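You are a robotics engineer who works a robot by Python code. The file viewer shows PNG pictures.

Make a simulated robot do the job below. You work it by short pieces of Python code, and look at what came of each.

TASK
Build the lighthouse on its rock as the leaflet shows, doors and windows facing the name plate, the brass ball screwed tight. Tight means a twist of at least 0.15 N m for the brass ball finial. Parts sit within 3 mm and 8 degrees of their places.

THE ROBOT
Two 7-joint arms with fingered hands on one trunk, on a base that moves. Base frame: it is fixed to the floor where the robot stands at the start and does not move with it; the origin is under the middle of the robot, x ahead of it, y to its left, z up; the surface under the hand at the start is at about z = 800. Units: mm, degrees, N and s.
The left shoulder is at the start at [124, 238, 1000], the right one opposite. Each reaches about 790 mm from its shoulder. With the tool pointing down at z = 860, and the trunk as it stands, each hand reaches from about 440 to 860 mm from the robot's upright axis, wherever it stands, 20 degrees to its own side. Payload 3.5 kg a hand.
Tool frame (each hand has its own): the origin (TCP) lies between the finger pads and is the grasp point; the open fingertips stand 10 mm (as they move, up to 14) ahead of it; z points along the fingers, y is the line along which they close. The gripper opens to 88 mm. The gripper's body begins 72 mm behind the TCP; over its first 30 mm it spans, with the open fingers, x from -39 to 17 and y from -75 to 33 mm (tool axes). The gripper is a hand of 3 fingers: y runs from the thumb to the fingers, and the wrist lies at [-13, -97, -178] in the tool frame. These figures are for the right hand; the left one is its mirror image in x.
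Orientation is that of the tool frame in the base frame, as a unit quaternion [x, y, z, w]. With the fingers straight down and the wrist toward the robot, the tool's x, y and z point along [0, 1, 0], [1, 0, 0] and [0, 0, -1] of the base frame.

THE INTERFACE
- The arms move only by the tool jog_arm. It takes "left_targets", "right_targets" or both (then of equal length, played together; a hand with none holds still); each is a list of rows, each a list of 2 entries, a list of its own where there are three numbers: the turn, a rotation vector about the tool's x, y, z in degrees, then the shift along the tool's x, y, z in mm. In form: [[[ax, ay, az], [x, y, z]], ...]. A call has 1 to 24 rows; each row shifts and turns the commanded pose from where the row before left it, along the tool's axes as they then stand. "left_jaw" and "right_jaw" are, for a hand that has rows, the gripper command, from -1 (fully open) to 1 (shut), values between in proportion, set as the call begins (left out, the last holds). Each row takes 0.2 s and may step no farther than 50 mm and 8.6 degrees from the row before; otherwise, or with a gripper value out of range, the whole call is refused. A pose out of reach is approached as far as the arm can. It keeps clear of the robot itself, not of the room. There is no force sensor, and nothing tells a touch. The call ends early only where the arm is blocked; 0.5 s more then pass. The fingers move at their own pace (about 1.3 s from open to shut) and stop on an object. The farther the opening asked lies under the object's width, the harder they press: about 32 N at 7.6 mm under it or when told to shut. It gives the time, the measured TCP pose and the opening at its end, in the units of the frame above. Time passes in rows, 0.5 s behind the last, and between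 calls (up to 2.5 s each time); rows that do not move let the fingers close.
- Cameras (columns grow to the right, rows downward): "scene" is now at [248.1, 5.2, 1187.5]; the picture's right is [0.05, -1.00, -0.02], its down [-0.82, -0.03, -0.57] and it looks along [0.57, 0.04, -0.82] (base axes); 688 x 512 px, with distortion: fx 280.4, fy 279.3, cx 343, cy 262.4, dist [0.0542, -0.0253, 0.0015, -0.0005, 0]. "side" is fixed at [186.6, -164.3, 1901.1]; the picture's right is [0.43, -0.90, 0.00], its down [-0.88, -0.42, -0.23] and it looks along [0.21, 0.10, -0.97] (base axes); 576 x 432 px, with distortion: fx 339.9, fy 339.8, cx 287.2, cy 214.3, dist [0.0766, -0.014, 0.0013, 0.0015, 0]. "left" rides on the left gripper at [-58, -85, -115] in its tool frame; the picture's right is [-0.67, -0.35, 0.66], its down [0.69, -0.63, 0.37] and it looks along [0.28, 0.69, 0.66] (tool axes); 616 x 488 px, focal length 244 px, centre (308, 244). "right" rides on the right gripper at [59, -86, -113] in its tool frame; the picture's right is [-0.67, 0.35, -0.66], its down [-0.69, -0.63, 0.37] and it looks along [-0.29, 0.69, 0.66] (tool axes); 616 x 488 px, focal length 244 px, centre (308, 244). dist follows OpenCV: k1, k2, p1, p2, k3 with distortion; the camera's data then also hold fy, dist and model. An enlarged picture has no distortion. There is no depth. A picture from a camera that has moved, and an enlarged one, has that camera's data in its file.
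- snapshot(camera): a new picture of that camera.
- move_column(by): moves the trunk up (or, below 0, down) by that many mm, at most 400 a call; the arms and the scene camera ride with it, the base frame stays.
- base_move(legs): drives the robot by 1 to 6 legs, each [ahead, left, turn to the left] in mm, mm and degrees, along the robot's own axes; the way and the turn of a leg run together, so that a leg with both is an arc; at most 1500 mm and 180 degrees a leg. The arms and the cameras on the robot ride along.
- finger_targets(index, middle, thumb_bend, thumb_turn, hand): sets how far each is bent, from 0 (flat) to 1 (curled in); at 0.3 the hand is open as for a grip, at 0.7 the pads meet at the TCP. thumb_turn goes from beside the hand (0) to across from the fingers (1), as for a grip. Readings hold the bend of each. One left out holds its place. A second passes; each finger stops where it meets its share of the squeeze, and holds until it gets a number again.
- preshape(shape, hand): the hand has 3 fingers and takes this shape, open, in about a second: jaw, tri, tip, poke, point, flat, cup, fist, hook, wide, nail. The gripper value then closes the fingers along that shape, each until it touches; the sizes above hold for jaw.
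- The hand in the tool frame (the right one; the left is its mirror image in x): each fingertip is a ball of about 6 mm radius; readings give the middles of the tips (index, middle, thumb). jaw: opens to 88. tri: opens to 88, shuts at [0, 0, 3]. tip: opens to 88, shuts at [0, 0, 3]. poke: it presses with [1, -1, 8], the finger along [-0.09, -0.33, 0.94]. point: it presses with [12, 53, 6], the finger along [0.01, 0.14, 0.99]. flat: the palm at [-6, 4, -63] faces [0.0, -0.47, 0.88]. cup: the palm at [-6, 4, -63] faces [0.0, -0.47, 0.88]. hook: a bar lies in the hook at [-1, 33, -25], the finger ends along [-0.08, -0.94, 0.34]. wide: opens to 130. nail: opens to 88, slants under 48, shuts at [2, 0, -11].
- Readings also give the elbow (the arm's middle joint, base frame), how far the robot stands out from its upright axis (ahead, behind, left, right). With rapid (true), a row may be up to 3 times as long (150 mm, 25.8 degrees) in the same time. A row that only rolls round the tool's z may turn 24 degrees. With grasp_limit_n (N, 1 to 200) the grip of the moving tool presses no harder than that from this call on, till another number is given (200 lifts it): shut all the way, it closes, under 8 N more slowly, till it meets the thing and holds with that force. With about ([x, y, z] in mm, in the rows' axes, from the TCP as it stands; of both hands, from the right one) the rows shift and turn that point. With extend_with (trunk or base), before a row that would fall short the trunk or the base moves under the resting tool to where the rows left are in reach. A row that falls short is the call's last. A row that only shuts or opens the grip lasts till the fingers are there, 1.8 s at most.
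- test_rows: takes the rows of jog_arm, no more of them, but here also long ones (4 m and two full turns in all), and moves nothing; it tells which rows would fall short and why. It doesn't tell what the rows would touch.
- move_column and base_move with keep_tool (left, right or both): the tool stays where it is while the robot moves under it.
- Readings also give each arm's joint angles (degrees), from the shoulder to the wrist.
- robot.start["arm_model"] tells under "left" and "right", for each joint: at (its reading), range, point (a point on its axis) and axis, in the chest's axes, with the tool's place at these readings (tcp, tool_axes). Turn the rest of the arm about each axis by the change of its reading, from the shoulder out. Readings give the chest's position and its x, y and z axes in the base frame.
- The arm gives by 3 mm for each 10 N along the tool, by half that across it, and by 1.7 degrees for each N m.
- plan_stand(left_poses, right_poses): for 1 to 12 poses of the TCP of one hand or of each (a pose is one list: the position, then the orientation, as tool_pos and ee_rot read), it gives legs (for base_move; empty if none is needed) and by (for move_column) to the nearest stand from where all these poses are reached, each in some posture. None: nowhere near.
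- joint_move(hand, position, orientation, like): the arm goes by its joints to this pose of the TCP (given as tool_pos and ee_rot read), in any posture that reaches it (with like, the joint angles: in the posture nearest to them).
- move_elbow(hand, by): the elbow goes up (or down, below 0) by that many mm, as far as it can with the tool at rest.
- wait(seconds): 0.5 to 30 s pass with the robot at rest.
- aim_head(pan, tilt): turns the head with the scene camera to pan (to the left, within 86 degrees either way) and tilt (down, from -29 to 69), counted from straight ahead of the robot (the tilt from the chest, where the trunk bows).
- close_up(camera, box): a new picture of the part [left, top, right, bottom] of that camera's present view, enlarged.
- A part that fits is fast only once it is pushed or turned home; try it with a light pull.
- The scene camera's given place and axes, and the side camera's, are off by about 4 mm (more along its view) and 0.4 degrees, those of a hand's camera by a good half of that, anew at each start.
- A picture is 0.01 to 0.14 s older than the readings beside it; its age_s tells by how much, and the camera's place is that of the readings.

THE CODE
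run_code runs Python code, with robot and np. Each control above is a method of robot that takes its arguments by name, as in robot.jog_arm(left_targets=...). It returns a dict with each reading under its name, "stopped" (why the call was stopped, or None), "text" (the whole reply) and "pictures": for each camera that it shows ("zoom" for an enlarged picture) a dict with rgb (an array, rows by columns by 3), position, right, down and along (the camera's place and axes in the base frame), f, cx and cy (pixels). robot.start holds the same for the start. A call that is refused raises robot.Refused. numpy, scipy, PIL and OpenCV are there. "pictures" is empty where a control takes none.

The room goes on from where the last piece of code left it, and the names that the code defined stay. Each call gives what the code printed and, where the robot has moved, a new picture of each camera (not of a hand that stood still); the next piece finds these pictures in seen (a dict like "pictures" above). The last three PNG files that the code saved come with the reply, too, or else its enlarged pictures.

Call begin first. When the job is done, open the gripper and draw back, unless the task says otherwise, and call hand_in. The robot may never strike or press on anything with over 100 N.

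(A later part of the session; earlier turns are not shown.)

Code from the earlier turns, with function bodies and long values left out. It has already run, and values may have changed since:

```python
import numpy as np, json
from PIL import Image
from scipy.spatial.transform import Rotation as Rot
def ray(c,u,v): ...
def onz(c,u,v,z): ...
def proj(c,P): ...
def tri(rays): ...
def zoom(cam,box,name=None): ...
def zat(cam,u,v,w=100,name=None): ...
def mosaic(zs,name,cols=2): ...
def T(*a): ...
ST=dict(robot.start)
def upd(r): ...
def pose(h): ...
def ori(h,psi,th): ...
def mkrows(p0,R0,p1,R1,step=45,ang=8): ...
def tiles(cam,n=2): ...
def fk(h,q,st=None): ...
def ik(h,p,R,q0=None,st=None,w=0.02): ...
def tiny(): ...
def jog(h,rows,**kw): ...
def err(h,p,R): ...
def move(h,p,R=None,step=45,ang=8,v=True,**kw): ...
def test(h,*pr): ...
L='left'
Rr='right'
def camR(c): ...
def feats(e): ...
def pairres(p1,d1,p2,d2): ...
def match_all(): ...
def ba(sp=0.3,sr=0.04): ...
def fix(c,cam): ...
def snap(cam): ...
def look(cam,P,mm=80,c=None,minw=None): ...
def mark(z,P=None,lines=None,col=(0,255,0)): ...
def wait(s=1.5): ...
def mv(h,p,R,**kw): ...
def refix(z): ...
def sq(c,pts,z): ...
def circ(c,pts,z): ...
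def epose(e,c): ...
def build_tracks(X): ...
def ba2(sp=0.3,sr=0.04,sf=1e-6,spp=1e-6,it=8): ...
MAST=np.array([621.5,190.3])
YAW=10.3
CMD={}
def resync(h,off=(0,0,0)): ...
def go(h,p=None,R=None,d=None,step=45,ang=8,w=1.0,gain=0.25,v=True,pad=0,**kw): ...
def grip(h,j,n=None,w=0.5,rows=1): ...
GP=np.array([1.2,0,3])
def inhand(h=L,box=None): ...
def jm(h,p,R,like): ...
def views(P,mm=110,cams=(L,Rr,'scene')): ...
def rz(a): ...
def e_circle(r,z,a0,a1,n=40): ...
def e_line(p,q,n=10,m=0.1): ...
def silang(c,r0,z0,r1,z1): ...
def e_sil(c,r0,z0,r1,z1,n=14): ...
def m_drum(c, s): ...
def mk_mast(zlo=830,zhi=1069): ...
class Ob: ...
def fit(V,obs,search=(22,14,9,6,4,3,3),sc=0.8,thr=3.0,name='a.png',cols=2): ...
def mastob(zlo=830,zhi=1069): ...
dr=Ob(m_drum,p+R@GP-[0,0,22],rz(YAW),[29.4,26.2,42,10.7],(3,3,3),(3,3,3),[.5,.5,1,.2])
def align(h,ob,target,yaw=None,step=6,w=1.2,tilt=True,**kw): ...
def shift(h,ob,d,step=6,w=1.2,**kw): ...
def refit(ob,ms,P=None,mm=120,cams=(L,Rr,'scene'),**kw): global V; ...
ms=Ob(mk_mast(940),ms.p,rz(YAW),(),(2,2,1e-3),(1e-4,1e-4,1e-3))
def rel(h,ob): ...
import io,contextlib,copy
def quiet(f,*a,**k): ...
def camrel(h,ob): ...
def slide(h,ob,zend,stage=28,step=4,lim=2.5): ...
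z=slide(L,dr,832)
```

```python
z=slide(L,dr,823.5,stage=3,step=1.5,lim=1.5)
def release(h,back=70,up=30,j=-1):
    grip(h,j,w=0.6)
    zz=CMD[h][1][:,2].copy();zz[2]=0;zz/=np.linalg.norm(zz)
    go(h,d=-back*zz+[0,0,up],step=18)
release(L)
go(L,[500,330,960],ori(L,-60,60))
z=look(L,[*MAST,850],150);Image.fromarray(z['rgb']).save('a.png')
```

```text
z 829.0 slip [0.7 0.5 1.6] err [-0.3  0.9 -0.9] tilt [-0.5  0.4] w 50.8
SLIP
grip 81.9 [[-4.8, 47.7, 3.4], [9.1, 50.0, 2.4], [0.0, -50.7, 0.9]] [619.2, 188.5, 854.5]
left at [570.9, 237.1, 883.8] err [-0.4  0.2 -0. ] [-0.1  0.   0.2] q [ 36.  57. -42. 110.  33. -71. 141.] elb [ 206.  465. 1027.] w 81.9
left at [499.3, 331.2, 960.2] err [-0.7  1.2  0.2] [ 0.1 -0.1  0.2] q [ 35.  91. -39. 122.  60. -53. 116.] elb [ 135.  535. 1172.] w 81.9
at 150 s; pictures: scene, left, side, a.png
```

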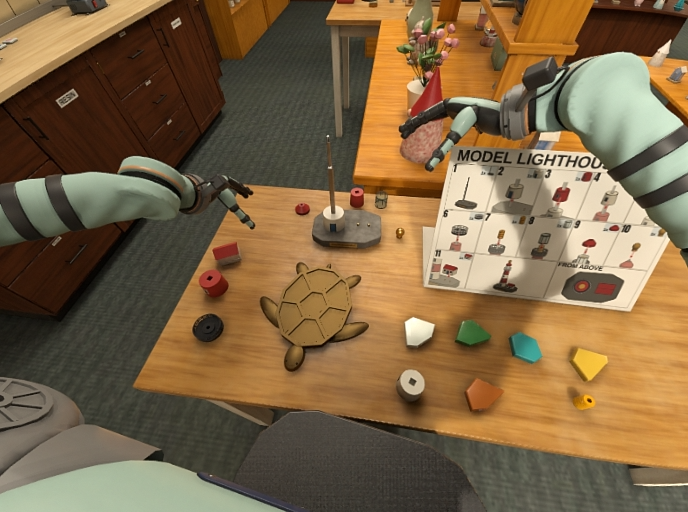

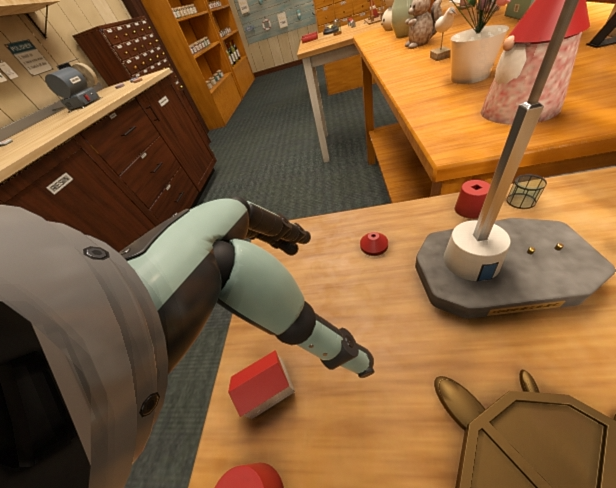

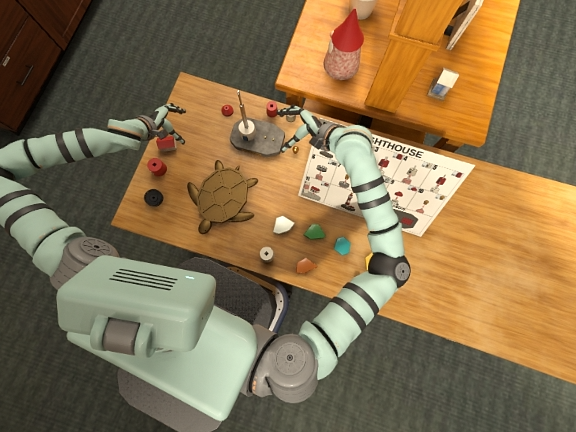

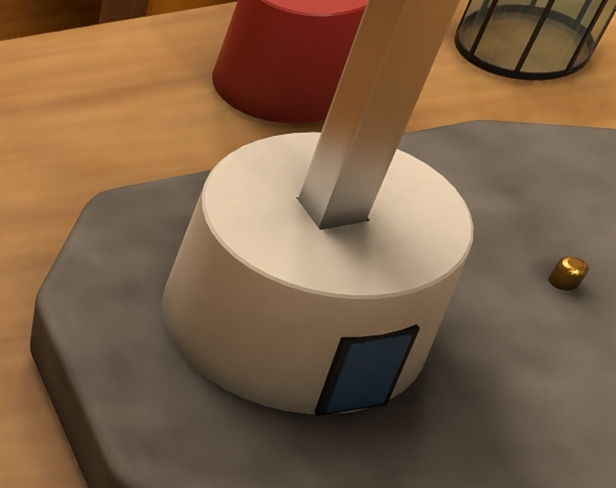

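```python
d1=Ob(m_drum,[*ms.p[:2],826],rz(YAW),dr.shape,(2,2,3),(1,1,1),[.01]*4);ms=mastob(880);ms.p[:2]=d1.p[:2]
V=views([*MAST,860],140,(L,'scene'))
V+=[look('scene',[380,409,820],100),look(Rr,[380,409,820],100)]
fit(V[:2],[d1,ms],name=None);mosaic(V,'a.png')
```

```text
ob 0 p [620.23 190.58 824.25] tilt [-0.03 -0.07] yaw 10.4 shape [29.15 26.4  42.12 10.62] sd [0.63 0.54 0.69 0.15 0.17 0.92]
ob 1 p [620.37 190.61  -0.  ] tilt [-0. -0.] yaw 10.3 shape [] sd [0.64 0.54 0.   0.   0.   0.  ]
inliers 0.62 cam [ 0.8  0.5  0.5 -0.5 -0.4 -0.4]
at 153 s; pictures: a.png
```

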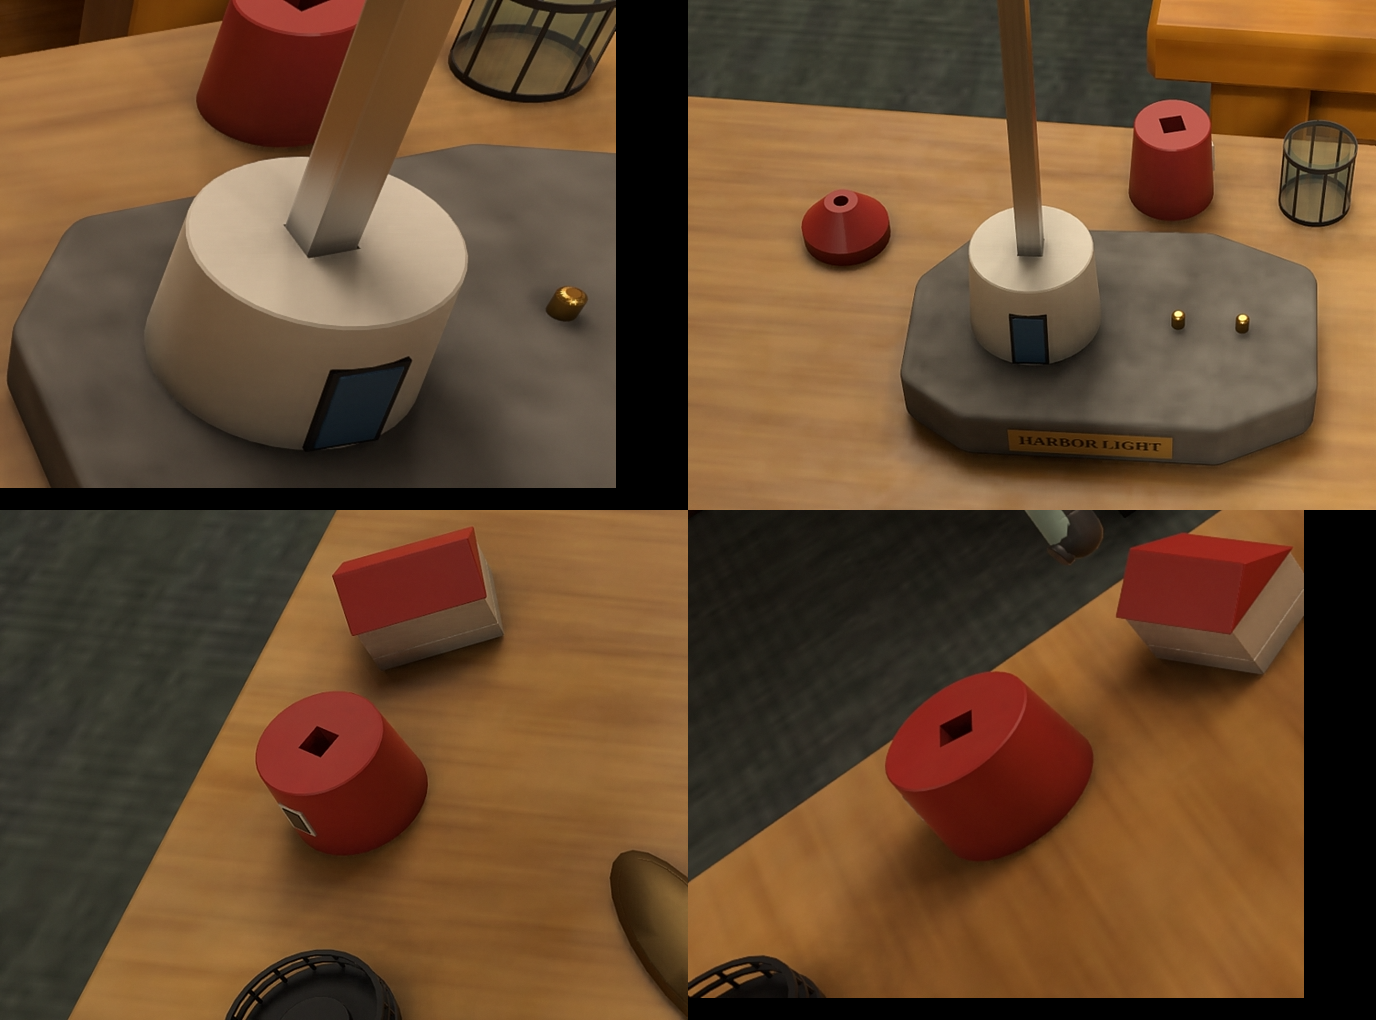

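```python
c=T((V[2],319,741-510),(V[3],956-688,728-510));print(c)
m,s_,a=sq(V[2],[(299,747-510),(316,726-510),(338,735-510),(322,757-510)],c[0][2]);print(m,s_,a)
d2=Ob(m_drum,[*c[0][:2],800],rz(a+180),[26.2,23.4,42,10.62],(3,3,2),(.1,.1,5),[.5,.5,1,.1])
fit(V[2:],[d2],name=None)
print('window',onz(V[2],298,820-510,821)-d2.p)
for psi in(-30,-45,-60):
    test(L,([420,400,930],ori(L,psi,45)),([*d2.p[:2],826],ori(L,psi,45)))
tiny()
```

```text
(array([377.72, 407.07, 842.93]), array([0., 0.]))
[377.61 407.11 842.93] [11.05 10.17 10.5  10.36] -7.111552237400559
ob 0 p [377.59 407.26 800.43] tilt [0. 0.] yaw 171.1 shape [26.11 23.57 42.13 10.61] sd [0.59 1.07 1.14 0.1  0.09 1.94]
inliers 0.89 cam [-0.1  0.   0.   0.1 -0.  -0.1]
window [-23.61   4.8   20.57]
every row is in reach
left fingertips at the last pose, as now bent (base frame): [[406.0, 446.0, 827.0], [398.0, 452.0, 817.0], [352.0, 363.0, 825.0]]
every row is in reach
left fingertips at the last pose, as now bent (base frame): [[415.0, 437.0, 827.0], [409.0, 445.0, 817.0], [342.0, 371.0, 825.0]]
every row is in reach
left fingertips at the last pose, as now bent (base frame): [[421.0, 426.0, 827.0], [418.0, 435.0, 817.0], [334.0, 381.0, 825.0]]
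at 156 s; pictures: scene, side, t.png
```

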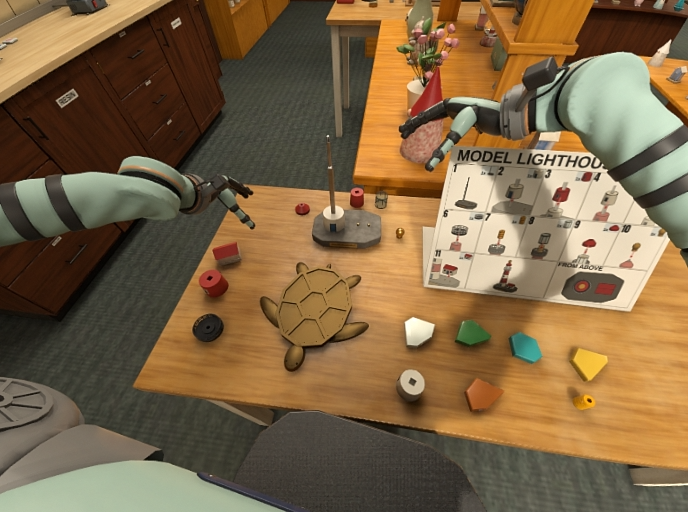

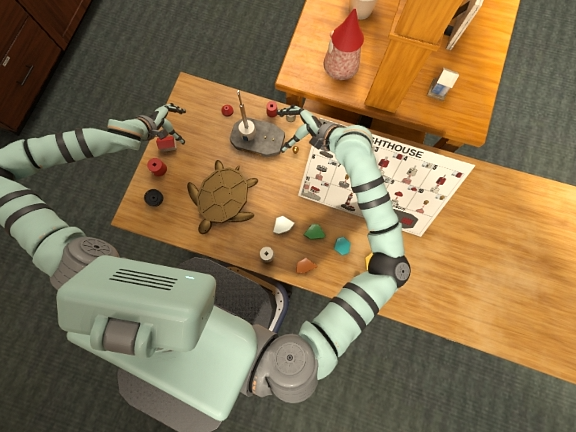

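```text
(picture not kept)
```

```python
R=ori(L,-63,45);G=np.r_[d2.p[:2],823]-R@GP
go(L,G+[0,0,75],R,left_jaw=-0.55)
V=[look(L,d2.p+[0,0,25],110)];d2.pr[:]=[2,2,.5,.05,.05,3,.1,.1,.1,.05];fit(V,[d2],sc=0.01,name=None)
G=np.r_[d2.p[:2],823]-R@GP
go(L,G-R[:,2]*14+[0,0,30],R,step=20,w=0);go(L,G,step=10)
mosaic([inhand(),look('scene',d2.p+[20,0,25],150)],'a.png')
```

```text
left at [375.3, 410.8, 900.1] err [-1.7  2.4 -0.9] [0.  0.2 0.2] q [-44.  91.  12. 119. -23.  -5. 164.] elb [   3.  540. 1191.] w 70.5
ob 0 p [377.83 407.38 800.41] tilt [ 0. -0.] yaw 171.1 shape [26.14 23.56 42.12 10.61] sd [0.2  0.06 0.37 0.05 0.05 2.86]
inliers 0.50 cam [-0. -0.  0.]
left at [373.1, 417.0, 865.3] err [ 0.3 -0.3 -0.6] [0.  0.2 0.2] q [-34.  86.  -0. 115. -26.  -3. 160.] elb [  -6.  539. 1155.] w 70.5
left at [377.2, 407.6, 826.6] err [-0.1 -0.9  0.6] [0.  0.2 0.2] q [-23.  81. -12. 112. -26.  -4. 156.] elb [   4.  536. 1120.] w 70.5
at 163 s; pictures: scene, left, side, a.png
```

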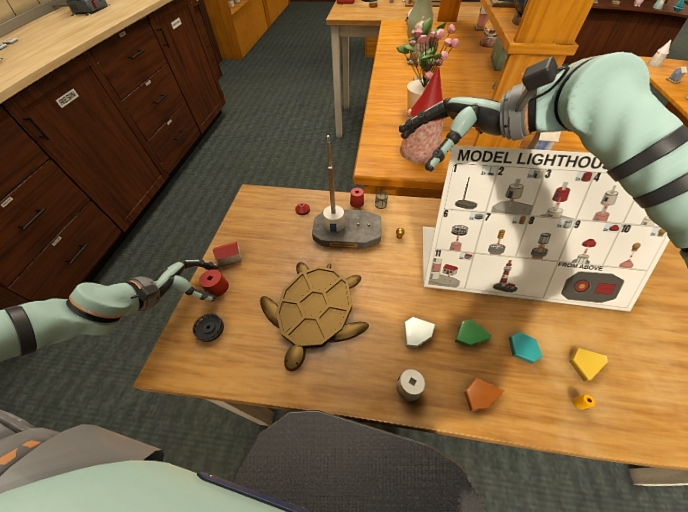

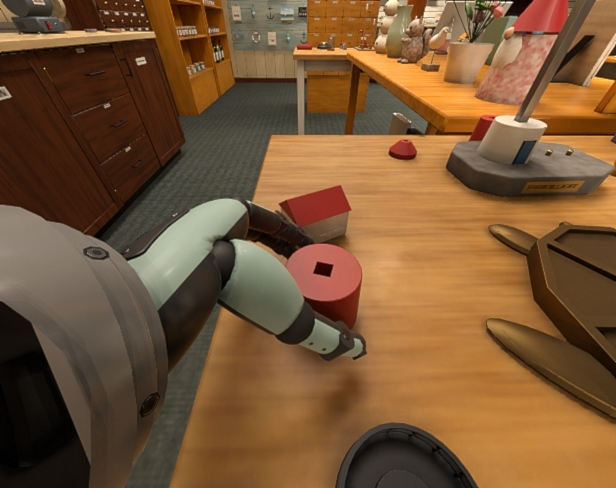

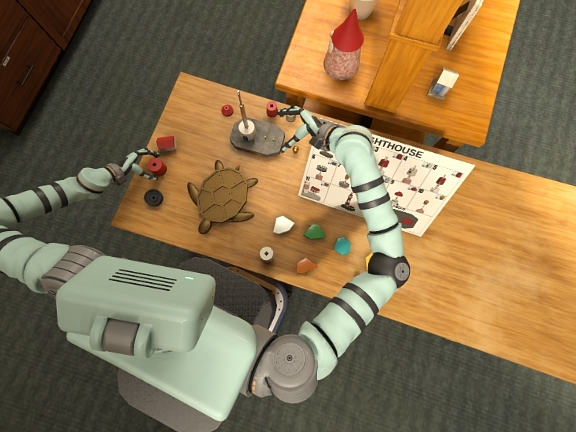

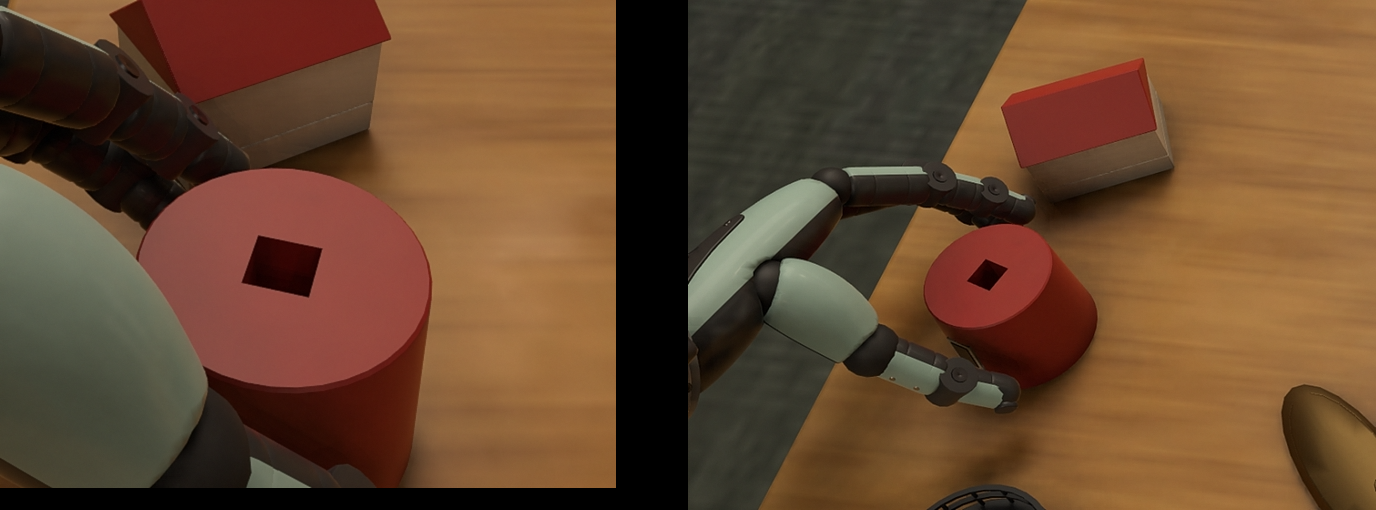

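```python
def attach(h,ob): p,R=pose(h);ob.hp=R.T@(ob.p-p);ob.hR=R.T@ob.R
def follow(h,ob): p,R=pose(h);ob.p=p+R@ob.hp;ob.R=R@ob.hR
grip(L,1,8,w=1.5);attach(L,d2)
R2=ori(L,-44,45)
test(L,(CMD[L][0]+[0,0,50],CMD[L][1]),([480,370,960],R2),([560,300,1115],R2),([620,190,1115],R2))
go(L,d=[0,0,20],step=7,w=0);go(L,d=[0,0,35],step=18,w=0)
go(L,[480,370,960],R2,step=30,w=0);go(L,[560,300,1115],R2,step=35,w=0)
go(L,np.r_[621.2,190.8,1088]-R2@d2.hp,step=25,w=1.5)
follow(L,d2);d2.pr[:]=[3,3,3,3,3,3,.1,.1,.1,.05];ms=mastob(940)
refit(d2,ms)
```

```text
grip 42.0 [[-5.0, 24.2, 3.9], [9.5, 24.1, 2.4], [0.2, -32.2, 2.6]] [377.3, 407.6, 826.6]
every row is in reach
left fingertips at the last pose, as now bent (base frame): [[639.0, 203.0, 1117.0], [632.0, 211.0, 1107.0], [596.0, 166.0, 1114.0]]
left at [375.9, 408.5, 845.0] err [-1.3  0.2 -1.1] [0.  0.2 0.1] q [-27.  84.  -8. 114. -24.  -5. 157.] elb [   3.  540. 1137.] w 42.1
left at [376.0, 410.0, 881.4] err [-1.2  1.7  0.3] [0.1 0.3 0.2] q [-36.  89.   3. 118. -21.  -5. 159.] elb [   3.  541. 1175.] w 42.1
left at [478.9, 371.1, 960.2] err [-1.1  1.1  0.2] [ 0.   0.  -0.3] q [  6.  93. -20. 126.  34. -46. 148.] elb [  83.  540. 1175.] w 41.7
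left at [556.8, 300.1, 1114.6] err [-3.2  0.1 -0.4] [ 0.2 -0.1  0.2] q [ 50.  82. -28. 120.  73. -80. 138.] elb [ 181.  513. 1170.] w 42.6
left at [620.0, 192.1, 1113.3] err [-0.5  1.3 -0.9] [ 0.1 -0.2  0.2] q [ 68.  58. -40. 108.  67. -97. 147.] elb [ 291.  431. 1139.] w 43.3
ob 0 p [ 619.6   186.13 1086.17] tilt [-3.91  3.1 ] yaw -169.2 shape [26.24 23.56 42.14 10.59] sd [0.53 0.49 0.19 0.13 0.13 1.07]
ob 1 p [620.2  190.12   0.  ] tilt [-0. -0.] yaw 10.3 shape [] sd [0.53 0.49 0.   0.   0.   0.  ]
inliers 0.59 cam [ 0.6  0.4 -0.6  0.1  0.7 -0.7 -0.4 -0.7 -0.1]
offset to mast [-0.6  -3.99] top offset [-3.47 -1.72]
at 175 s; pictures: scene, left, side, a.png
```

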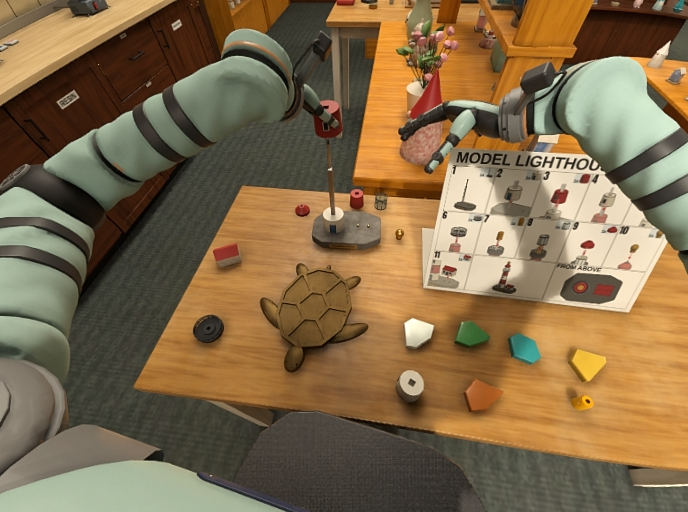

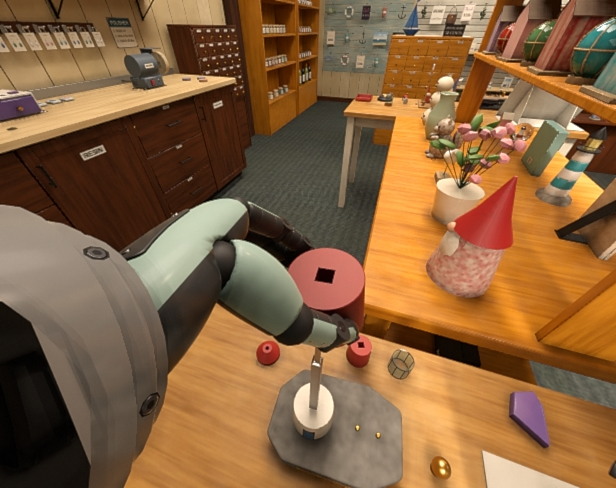

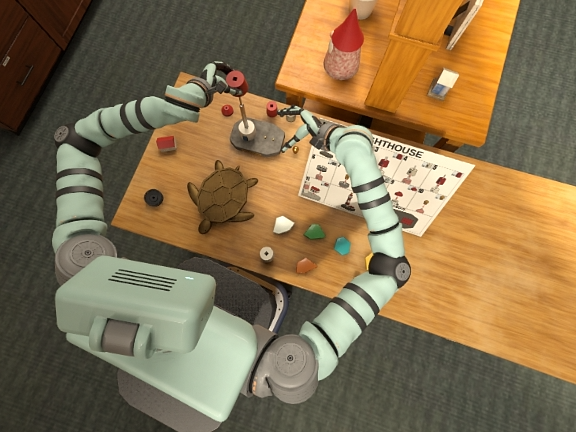

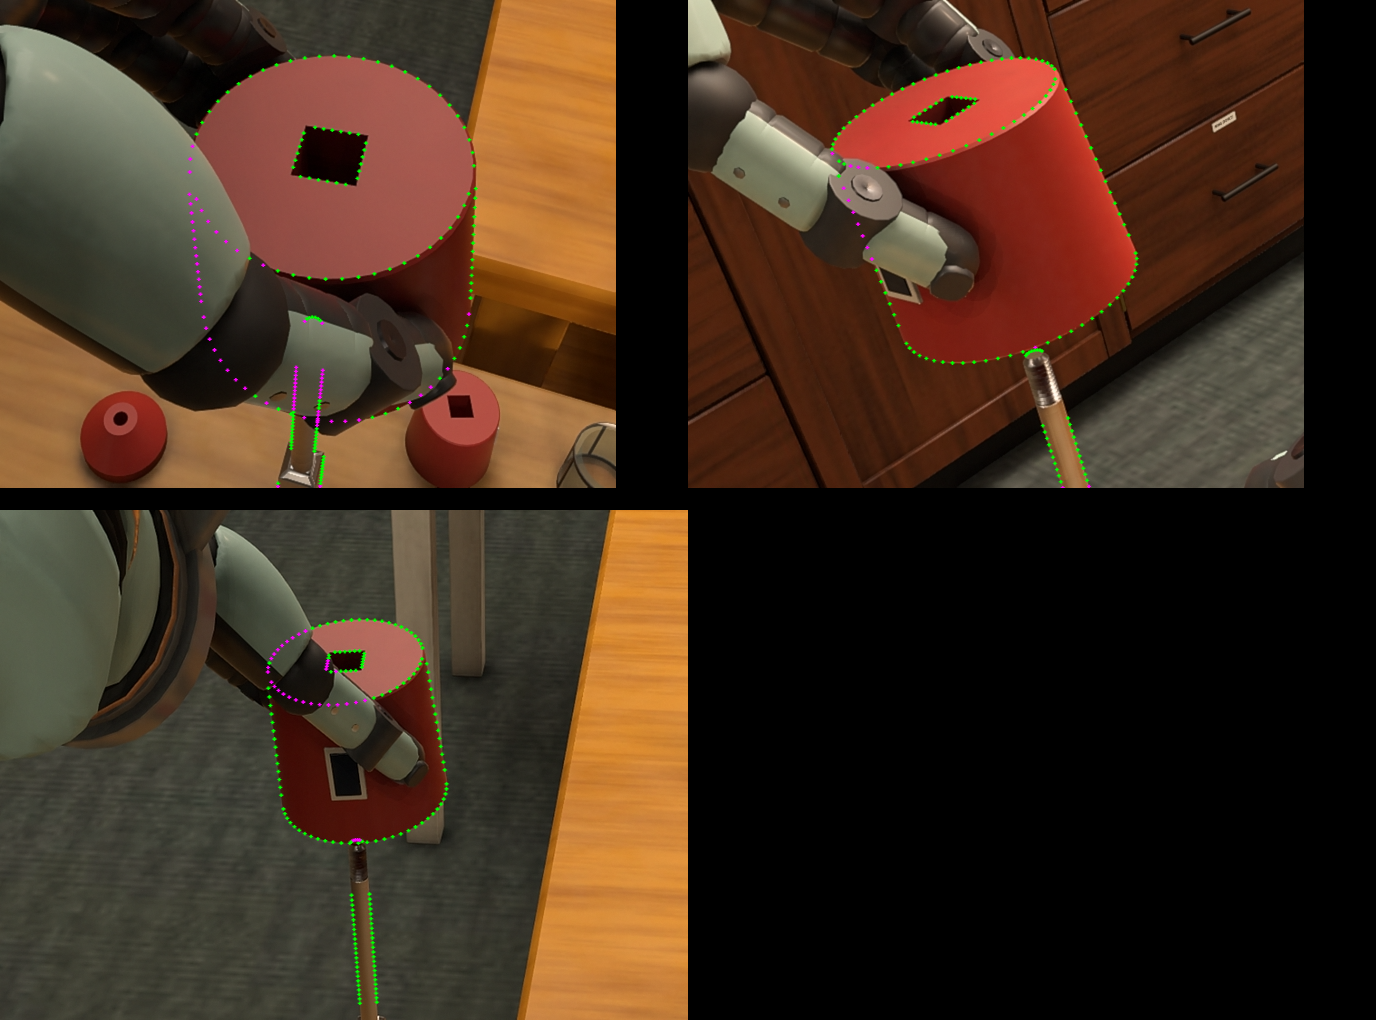

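```python
FACE=YAW+180
def off(ob,ms): return np.linalg.norm((ob.p-ms.p)[:2]),np.linalg.norm(ob.tilt())
def thread_drum(h,ob,ms):
    ob.pr[6:]=0.05
    for k in range(3):
        align(h,ob,[*ms.p[:2],1076],FACE);quiet(refit,ob,ms);print('above tip',off(ob,ms),ob.p,ob.tilt())
        if off(ob,ms)[0]<1.3 and off(ob,ms)[1]<1.6:break
    else: raise RuntimeError('not aligned')
    align(h,ob,[*ms.p[:2],1007],FACE);quiet(refit,ob,ms,mm=130);print('above shoulder',off(ob,ms),ob.p,ob.tilt(),ob.yaw())
    if off(ob,ms)[0]>2 or abs(ob.p[2]-1007)>2.5: raise RuntimeError('check')
    ob.R=Rot.from_rotvec(0.7*Rot.from_matrix(ob.R@rz(FACE).T).as_rotvec()).as_matrix()@rz(FACE)
    align(h,ob,[*(ms.p[:2]+0.25*(ob.p-ms.p)[:2]),1003],FACE,step=3,w=0.5)
    shift(h,ob,[0,0,-11],step=2);refit(ob,ms,mm=130,search=(14,9,5,3,3))
thread_drum(L,d2,ms)
```

```text
left at [622.5, 193.7, 1105.9] err [-0.4  0.1  1.9] [-0.1  0.1  0.1] q [  70.   57.  -41.  105.   72. -100.  144.] elb [ 298.  429. 1143.] w 43.3
above tip (np.float64(0.060268961604244824), np.float64(0.2796315025765416)) [ 619.58  189.63 1077.96] [0.18 0.21]
left at [622.1, 194.5, 1033.4] err [-0.8  0.9  0.3] [-0.2 -0.1 -0.2] q [ 62.  55. -44. 106.  60. -92. 144.] elb [ 285.  432. 1106.] w 43.3
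above shoulder (np.float64(1.7031149874112865), np.float64(1.2003572120127932)) [ 620.37  191.59 1006.33] [ 0.32 -1.16] -170.19825736230356
left at [622.9, 193.1, 1031.5] err [0.4 0.4 1.8] [ 0.2 -0.1 -0.1] q [ 61.  55. -44. 106.  59. -92. 145.] elb [ 285.  428. 1102.] w 42.9
left at [622.2, 192.7, 1020.7] err [-0.3  0.   2. ] [ 0.2 -0.1 -0.1] q [ 60.  55. -44. 106.  58. -91. 145.] elb [ 285.  428. 1098.] w 42.2
ob 0 p [620.45 190.01 992.71] tilt [-0.25  0.34] yaw -169.6 shape [26.26 23.6  42.1  10.57] sd [0.51 0.48 0.18 0.13 0.15 1.14]
ob 1 p [620.56 190.27   0.  ] tilt [ 0. -0.] yaw 10.3 shape [] sd [0.51 0.48 0.   0.   0.   0.  ]
inliers 0.65 cam [-0.3  0.5 -0.6  0.4  0.2 -0.4 -0.2 -0.7 -0.2]
offset to mast [-0.12 -0.26] top offset [-0.3  -0.01]
at 184 s; pictures: scene, left, side, a.png
```

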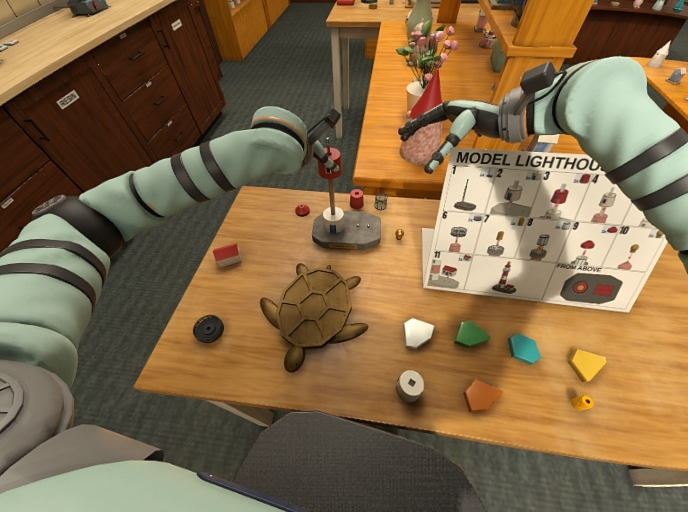

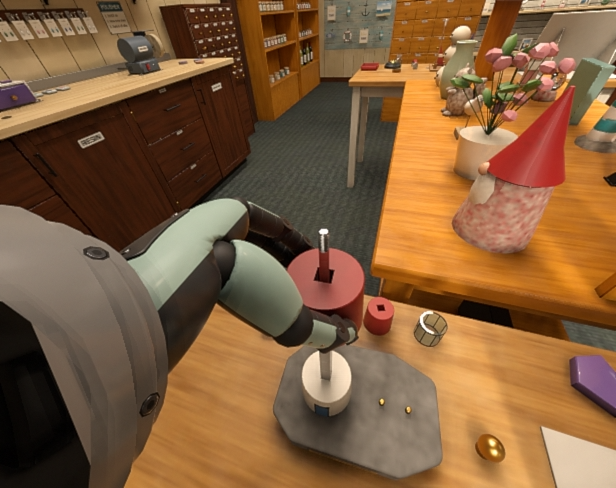

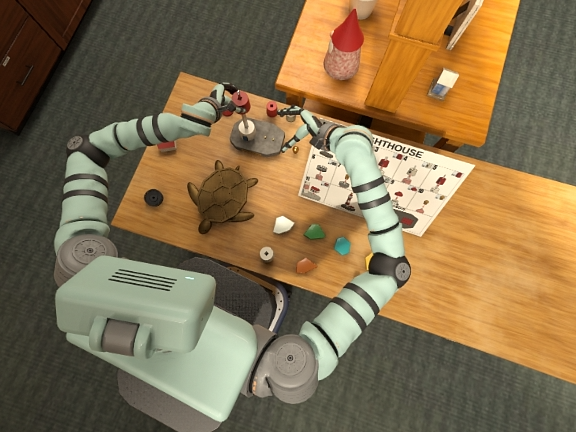

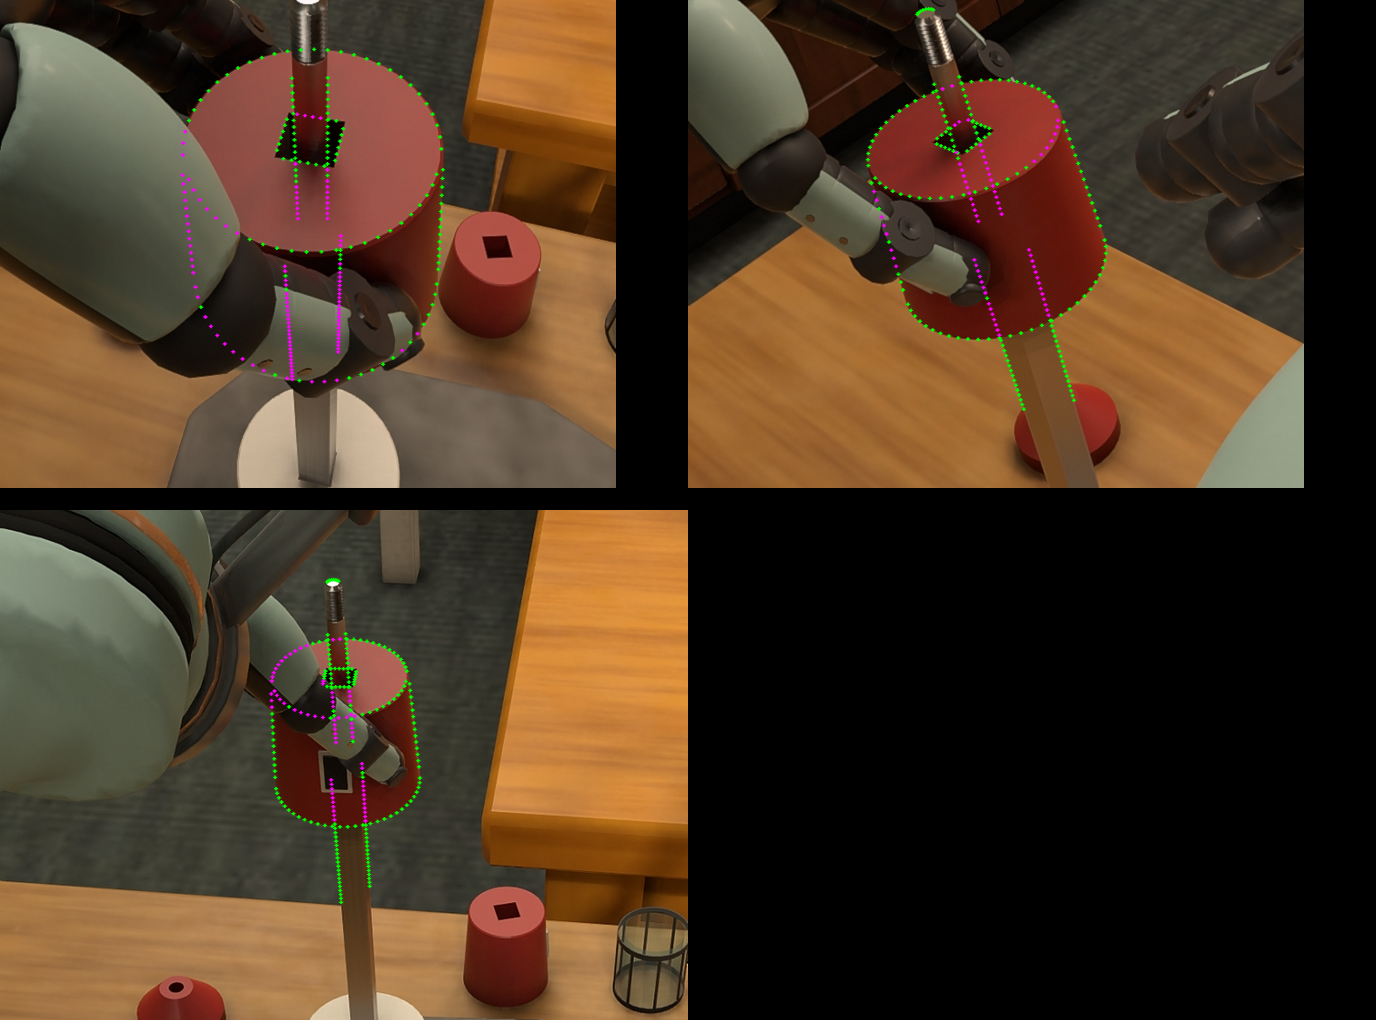

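```python
z=slide(L,d2,872,stage=30)
assert d2.p[2]<873
z=slide(L,d2,866.5,stage=3,step=1.5,lim=2.0)
release(L)
go(L,[500,330,980],ori(L,-60,60))
o=Ob(m_drum,[*ms.p[:2],866.5],rz(FACE),d2.shape,(2,2,3),(1,1,1),[.01]*4);ms=mastob(915)
V=views([*MAST,880],150,(L,'scene'));fit(V,[o,ms],name=None)
V+=[look('scene',[271,-51,820],100),look('scene',[324,-338,815],100)];mosaic(V,'a.png')
```

```text
z 962.7 slip [0.7 0.1 0.1] err [-0.1  0.6  2.7] tilt [0.6 0.5] w 42.2
z 932.7 slip [-0.1 -0.1 -0.4] err [-0.7  0.1  2.6] tilt [0.1 0. ] w 43.7
z 902.7 slip [ 0.4  0.2 -0.5] err [-0.4 -0.4  3.6] tilt [-0.2  0. ] w 43.9
z 872.7 slip [ 1.1  0.6 -0.7] err [-1.6  0.3  4.5] tilt [-0.3  0.6] w 42.2
z 872.0 slip [ 1.5  0.3 -0.7] err [-0.8 -1.3  4.1] tilt [0.3 0.1] w 42.2
z 869.0 slip [-0.4  0.4  0.4] err [-1.1 -0.6  4.1] tilt [0.6 0. ] w 42.2
z 866.5 slip [-1.   0.1  0.2] err [0.4 0.2 2.3] tilt [ 0.1 -0.1] w 42.5
grip 82.3 [[-4.8, 47.9, 3.2], [9.2, 50.1, 3.9], [0.3, -51.2, 1.6]] [623.0, 193.1, 894.9]
left at [571.7, 240.9, 927.3] err [-0.9 -0.8  4.8] [ 0.2 -0.1 -0.1] q [ 45.  63. -47. 114.  43. -78. 148.] elb [ 221.  474. 1067.] w 82.3
left at [498.4, 331.4, 983.0] err [-1.6  1.4  3. ] [ 0.  -0.1  0.3] q [ 40.  94. -42. 123.  64. -53. 116.] elb [ 135.  531. 1194.] w 82.2
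ob 0 p [620.97 190.67 866.58] tilt [-0.08  0.1 ] yaw -170.0 shape [26.26 23.6  42.1  10.57] sd [0.62 0.54 0.67 0.14 0.18 0.93]
ob 1 p [621.27 190.93   0.  ] tilt [-0. -0.] yaw 10.3 shape [] sd [0.63 0.54 0.   0.   0.   0.  ]
inliers 0.65 cam [ 0.1 -0.1 -0.1 -0.2 -0.   0.1]
at 209 s; pictures: scene, left, side, a.png
```

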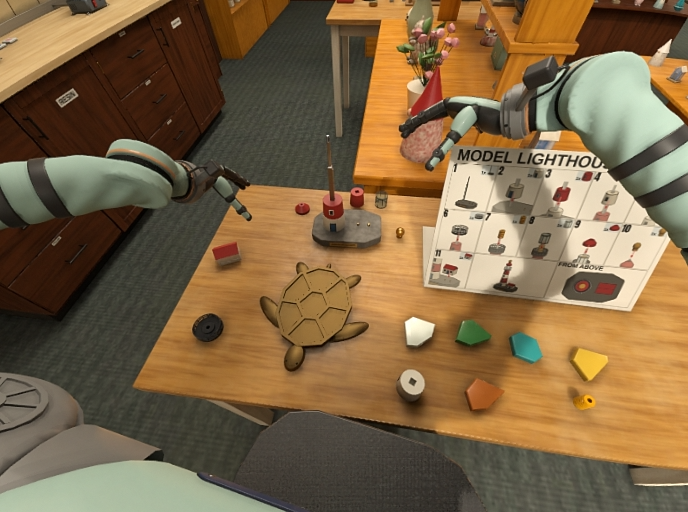

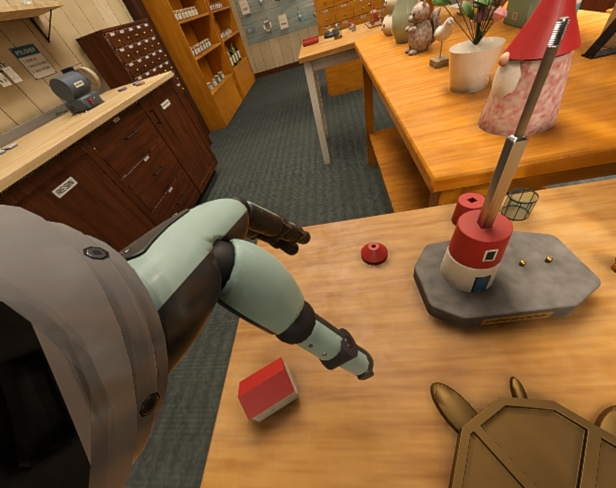

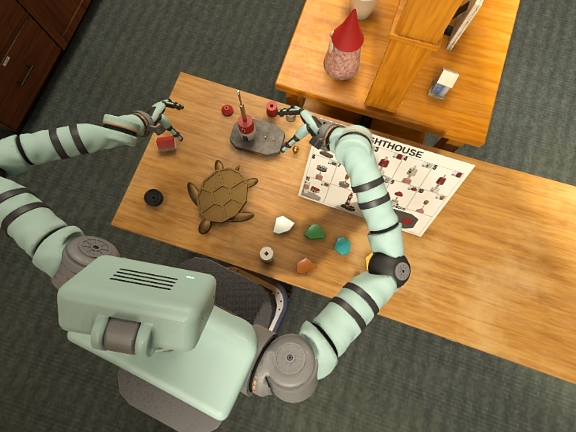

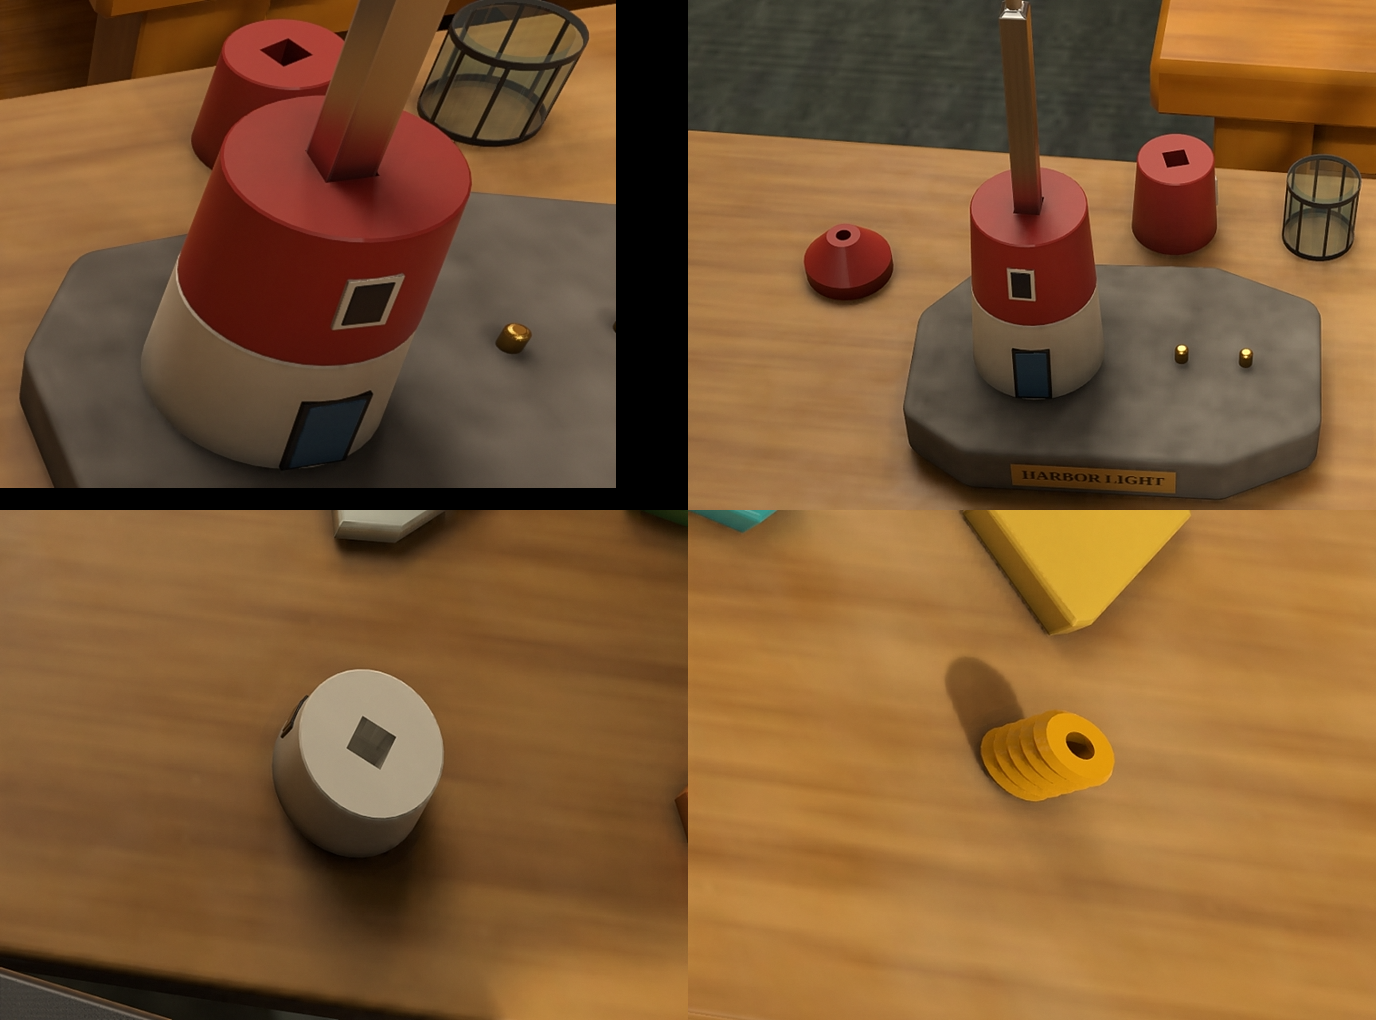

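```python
resync(L)
m,s_,a=sq(V[2],[(346,747-510),(363,716-510),(396,736-510),(380,768-510)],842.5);print(m,s_,a)
d3=Ob(m_drum,[*m[:2],800.4],rz(a+90),[23.5,20.8,42.1,10.6],(3,3,.1),(.05,.05,5),[.5,.5,.1,.1]);fit([V[2]],[d3],sc=0.01,name=None)
print('window',onz(V[2],294,717-510,821)-d3.p)
for psi in(-150,-165):
    test(L,([400,200,930],ori(L,-110,85)),([*d3.p[:2],900],ori(L,psi,90)),([*d3.p[:2],824],ori(L,psi,90)),([*d3.p[:2],900],ori(L,psi,90)),([420,200,900],ori(L,-100,90)),([560,345,870],ori(L,psi+115,90)),([560,345,824],ori(L,psi+115,90)))
tiny()
```

```text
[274.86 -53.87 842.5 ] [10.71 10.53 10.45 10.55] -18.410095576446416
ob 0 p [274.7 -53.9 800.4] tilt [0. 0.] yaw 71.6 shape [23.63 20.99 42.11 10.61] sd [0.08 0.07 0.1  0.05 0.05 1.94]
inliers 0.92 cam [ 0.  0. -0.]
window [ 7.09 20.68 20.6 ]
every row is in reach
left fingertips at the last pose, as now bent (base frame): [[592.0, 379.0, 820.0], [582.0, 389.0, 819.0], [531.0, 301.0, 822.0]]
every row is in reach
left fingertips at the last pose, as now bent (base frame): [[600.0, 369.0, 820.0], [593.0, 381.0, 819.0], [521.0, 310.0, 822.0]]
at 209 s; pictures: scene, side, t.png
```

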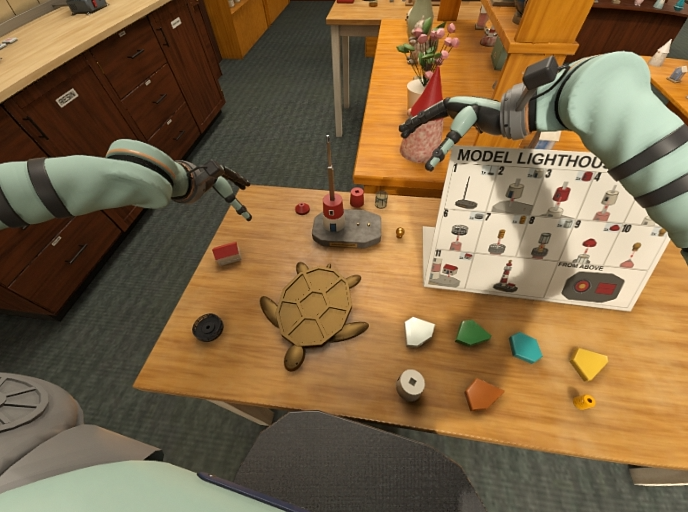

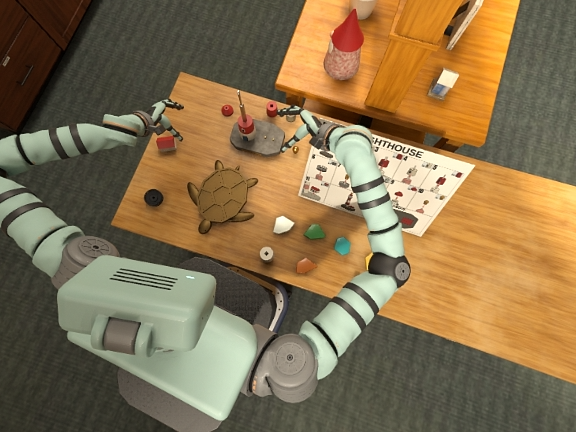

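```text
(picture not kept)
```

```python
go(L,[400,200,930],ori(L,-110,85),w=0)
R=ori(L,-160,90);go(L,np.r_[d3.p[:2],885]-R@[1.2,0,0],R)
d3.pr[:]=[3,3,.5,.05,.05,3,.1,.1,.1,.05];V=[look(L,d3.p+[0,0,25],110)];fit(V,[d3],sc=0.01)
```

```text
left at [400.4, 197.7, 928.4] err [ 0.4 -2.3 -1.6] [ 0.2  0.3 -0.3] q [ 50.  81. -55. 138.  67. -67.  79.] elb [ 190.  512. 1151.] w 82.2
left at [273.9, -57.8, 884.9] err [ 0.3 -3.5 -0.1] [-0.   0.1 -0.2] q [ 64.  31. -76. 132.  62. -83.  66.] elb [ 326.  315. 1033.] w 82.2
ob 0 p [273.97 -55.61 799.89] tilt [-0. -0.] yaw 72.1 shape [23.58 20.9  42.07 10.62] sd [0.19 0.14 0.36 0.05 0.05 1.27]
inliers 0.89 cam [0. 0. 0.]
at 213 s; pictures: scene, left, side, a.png
```

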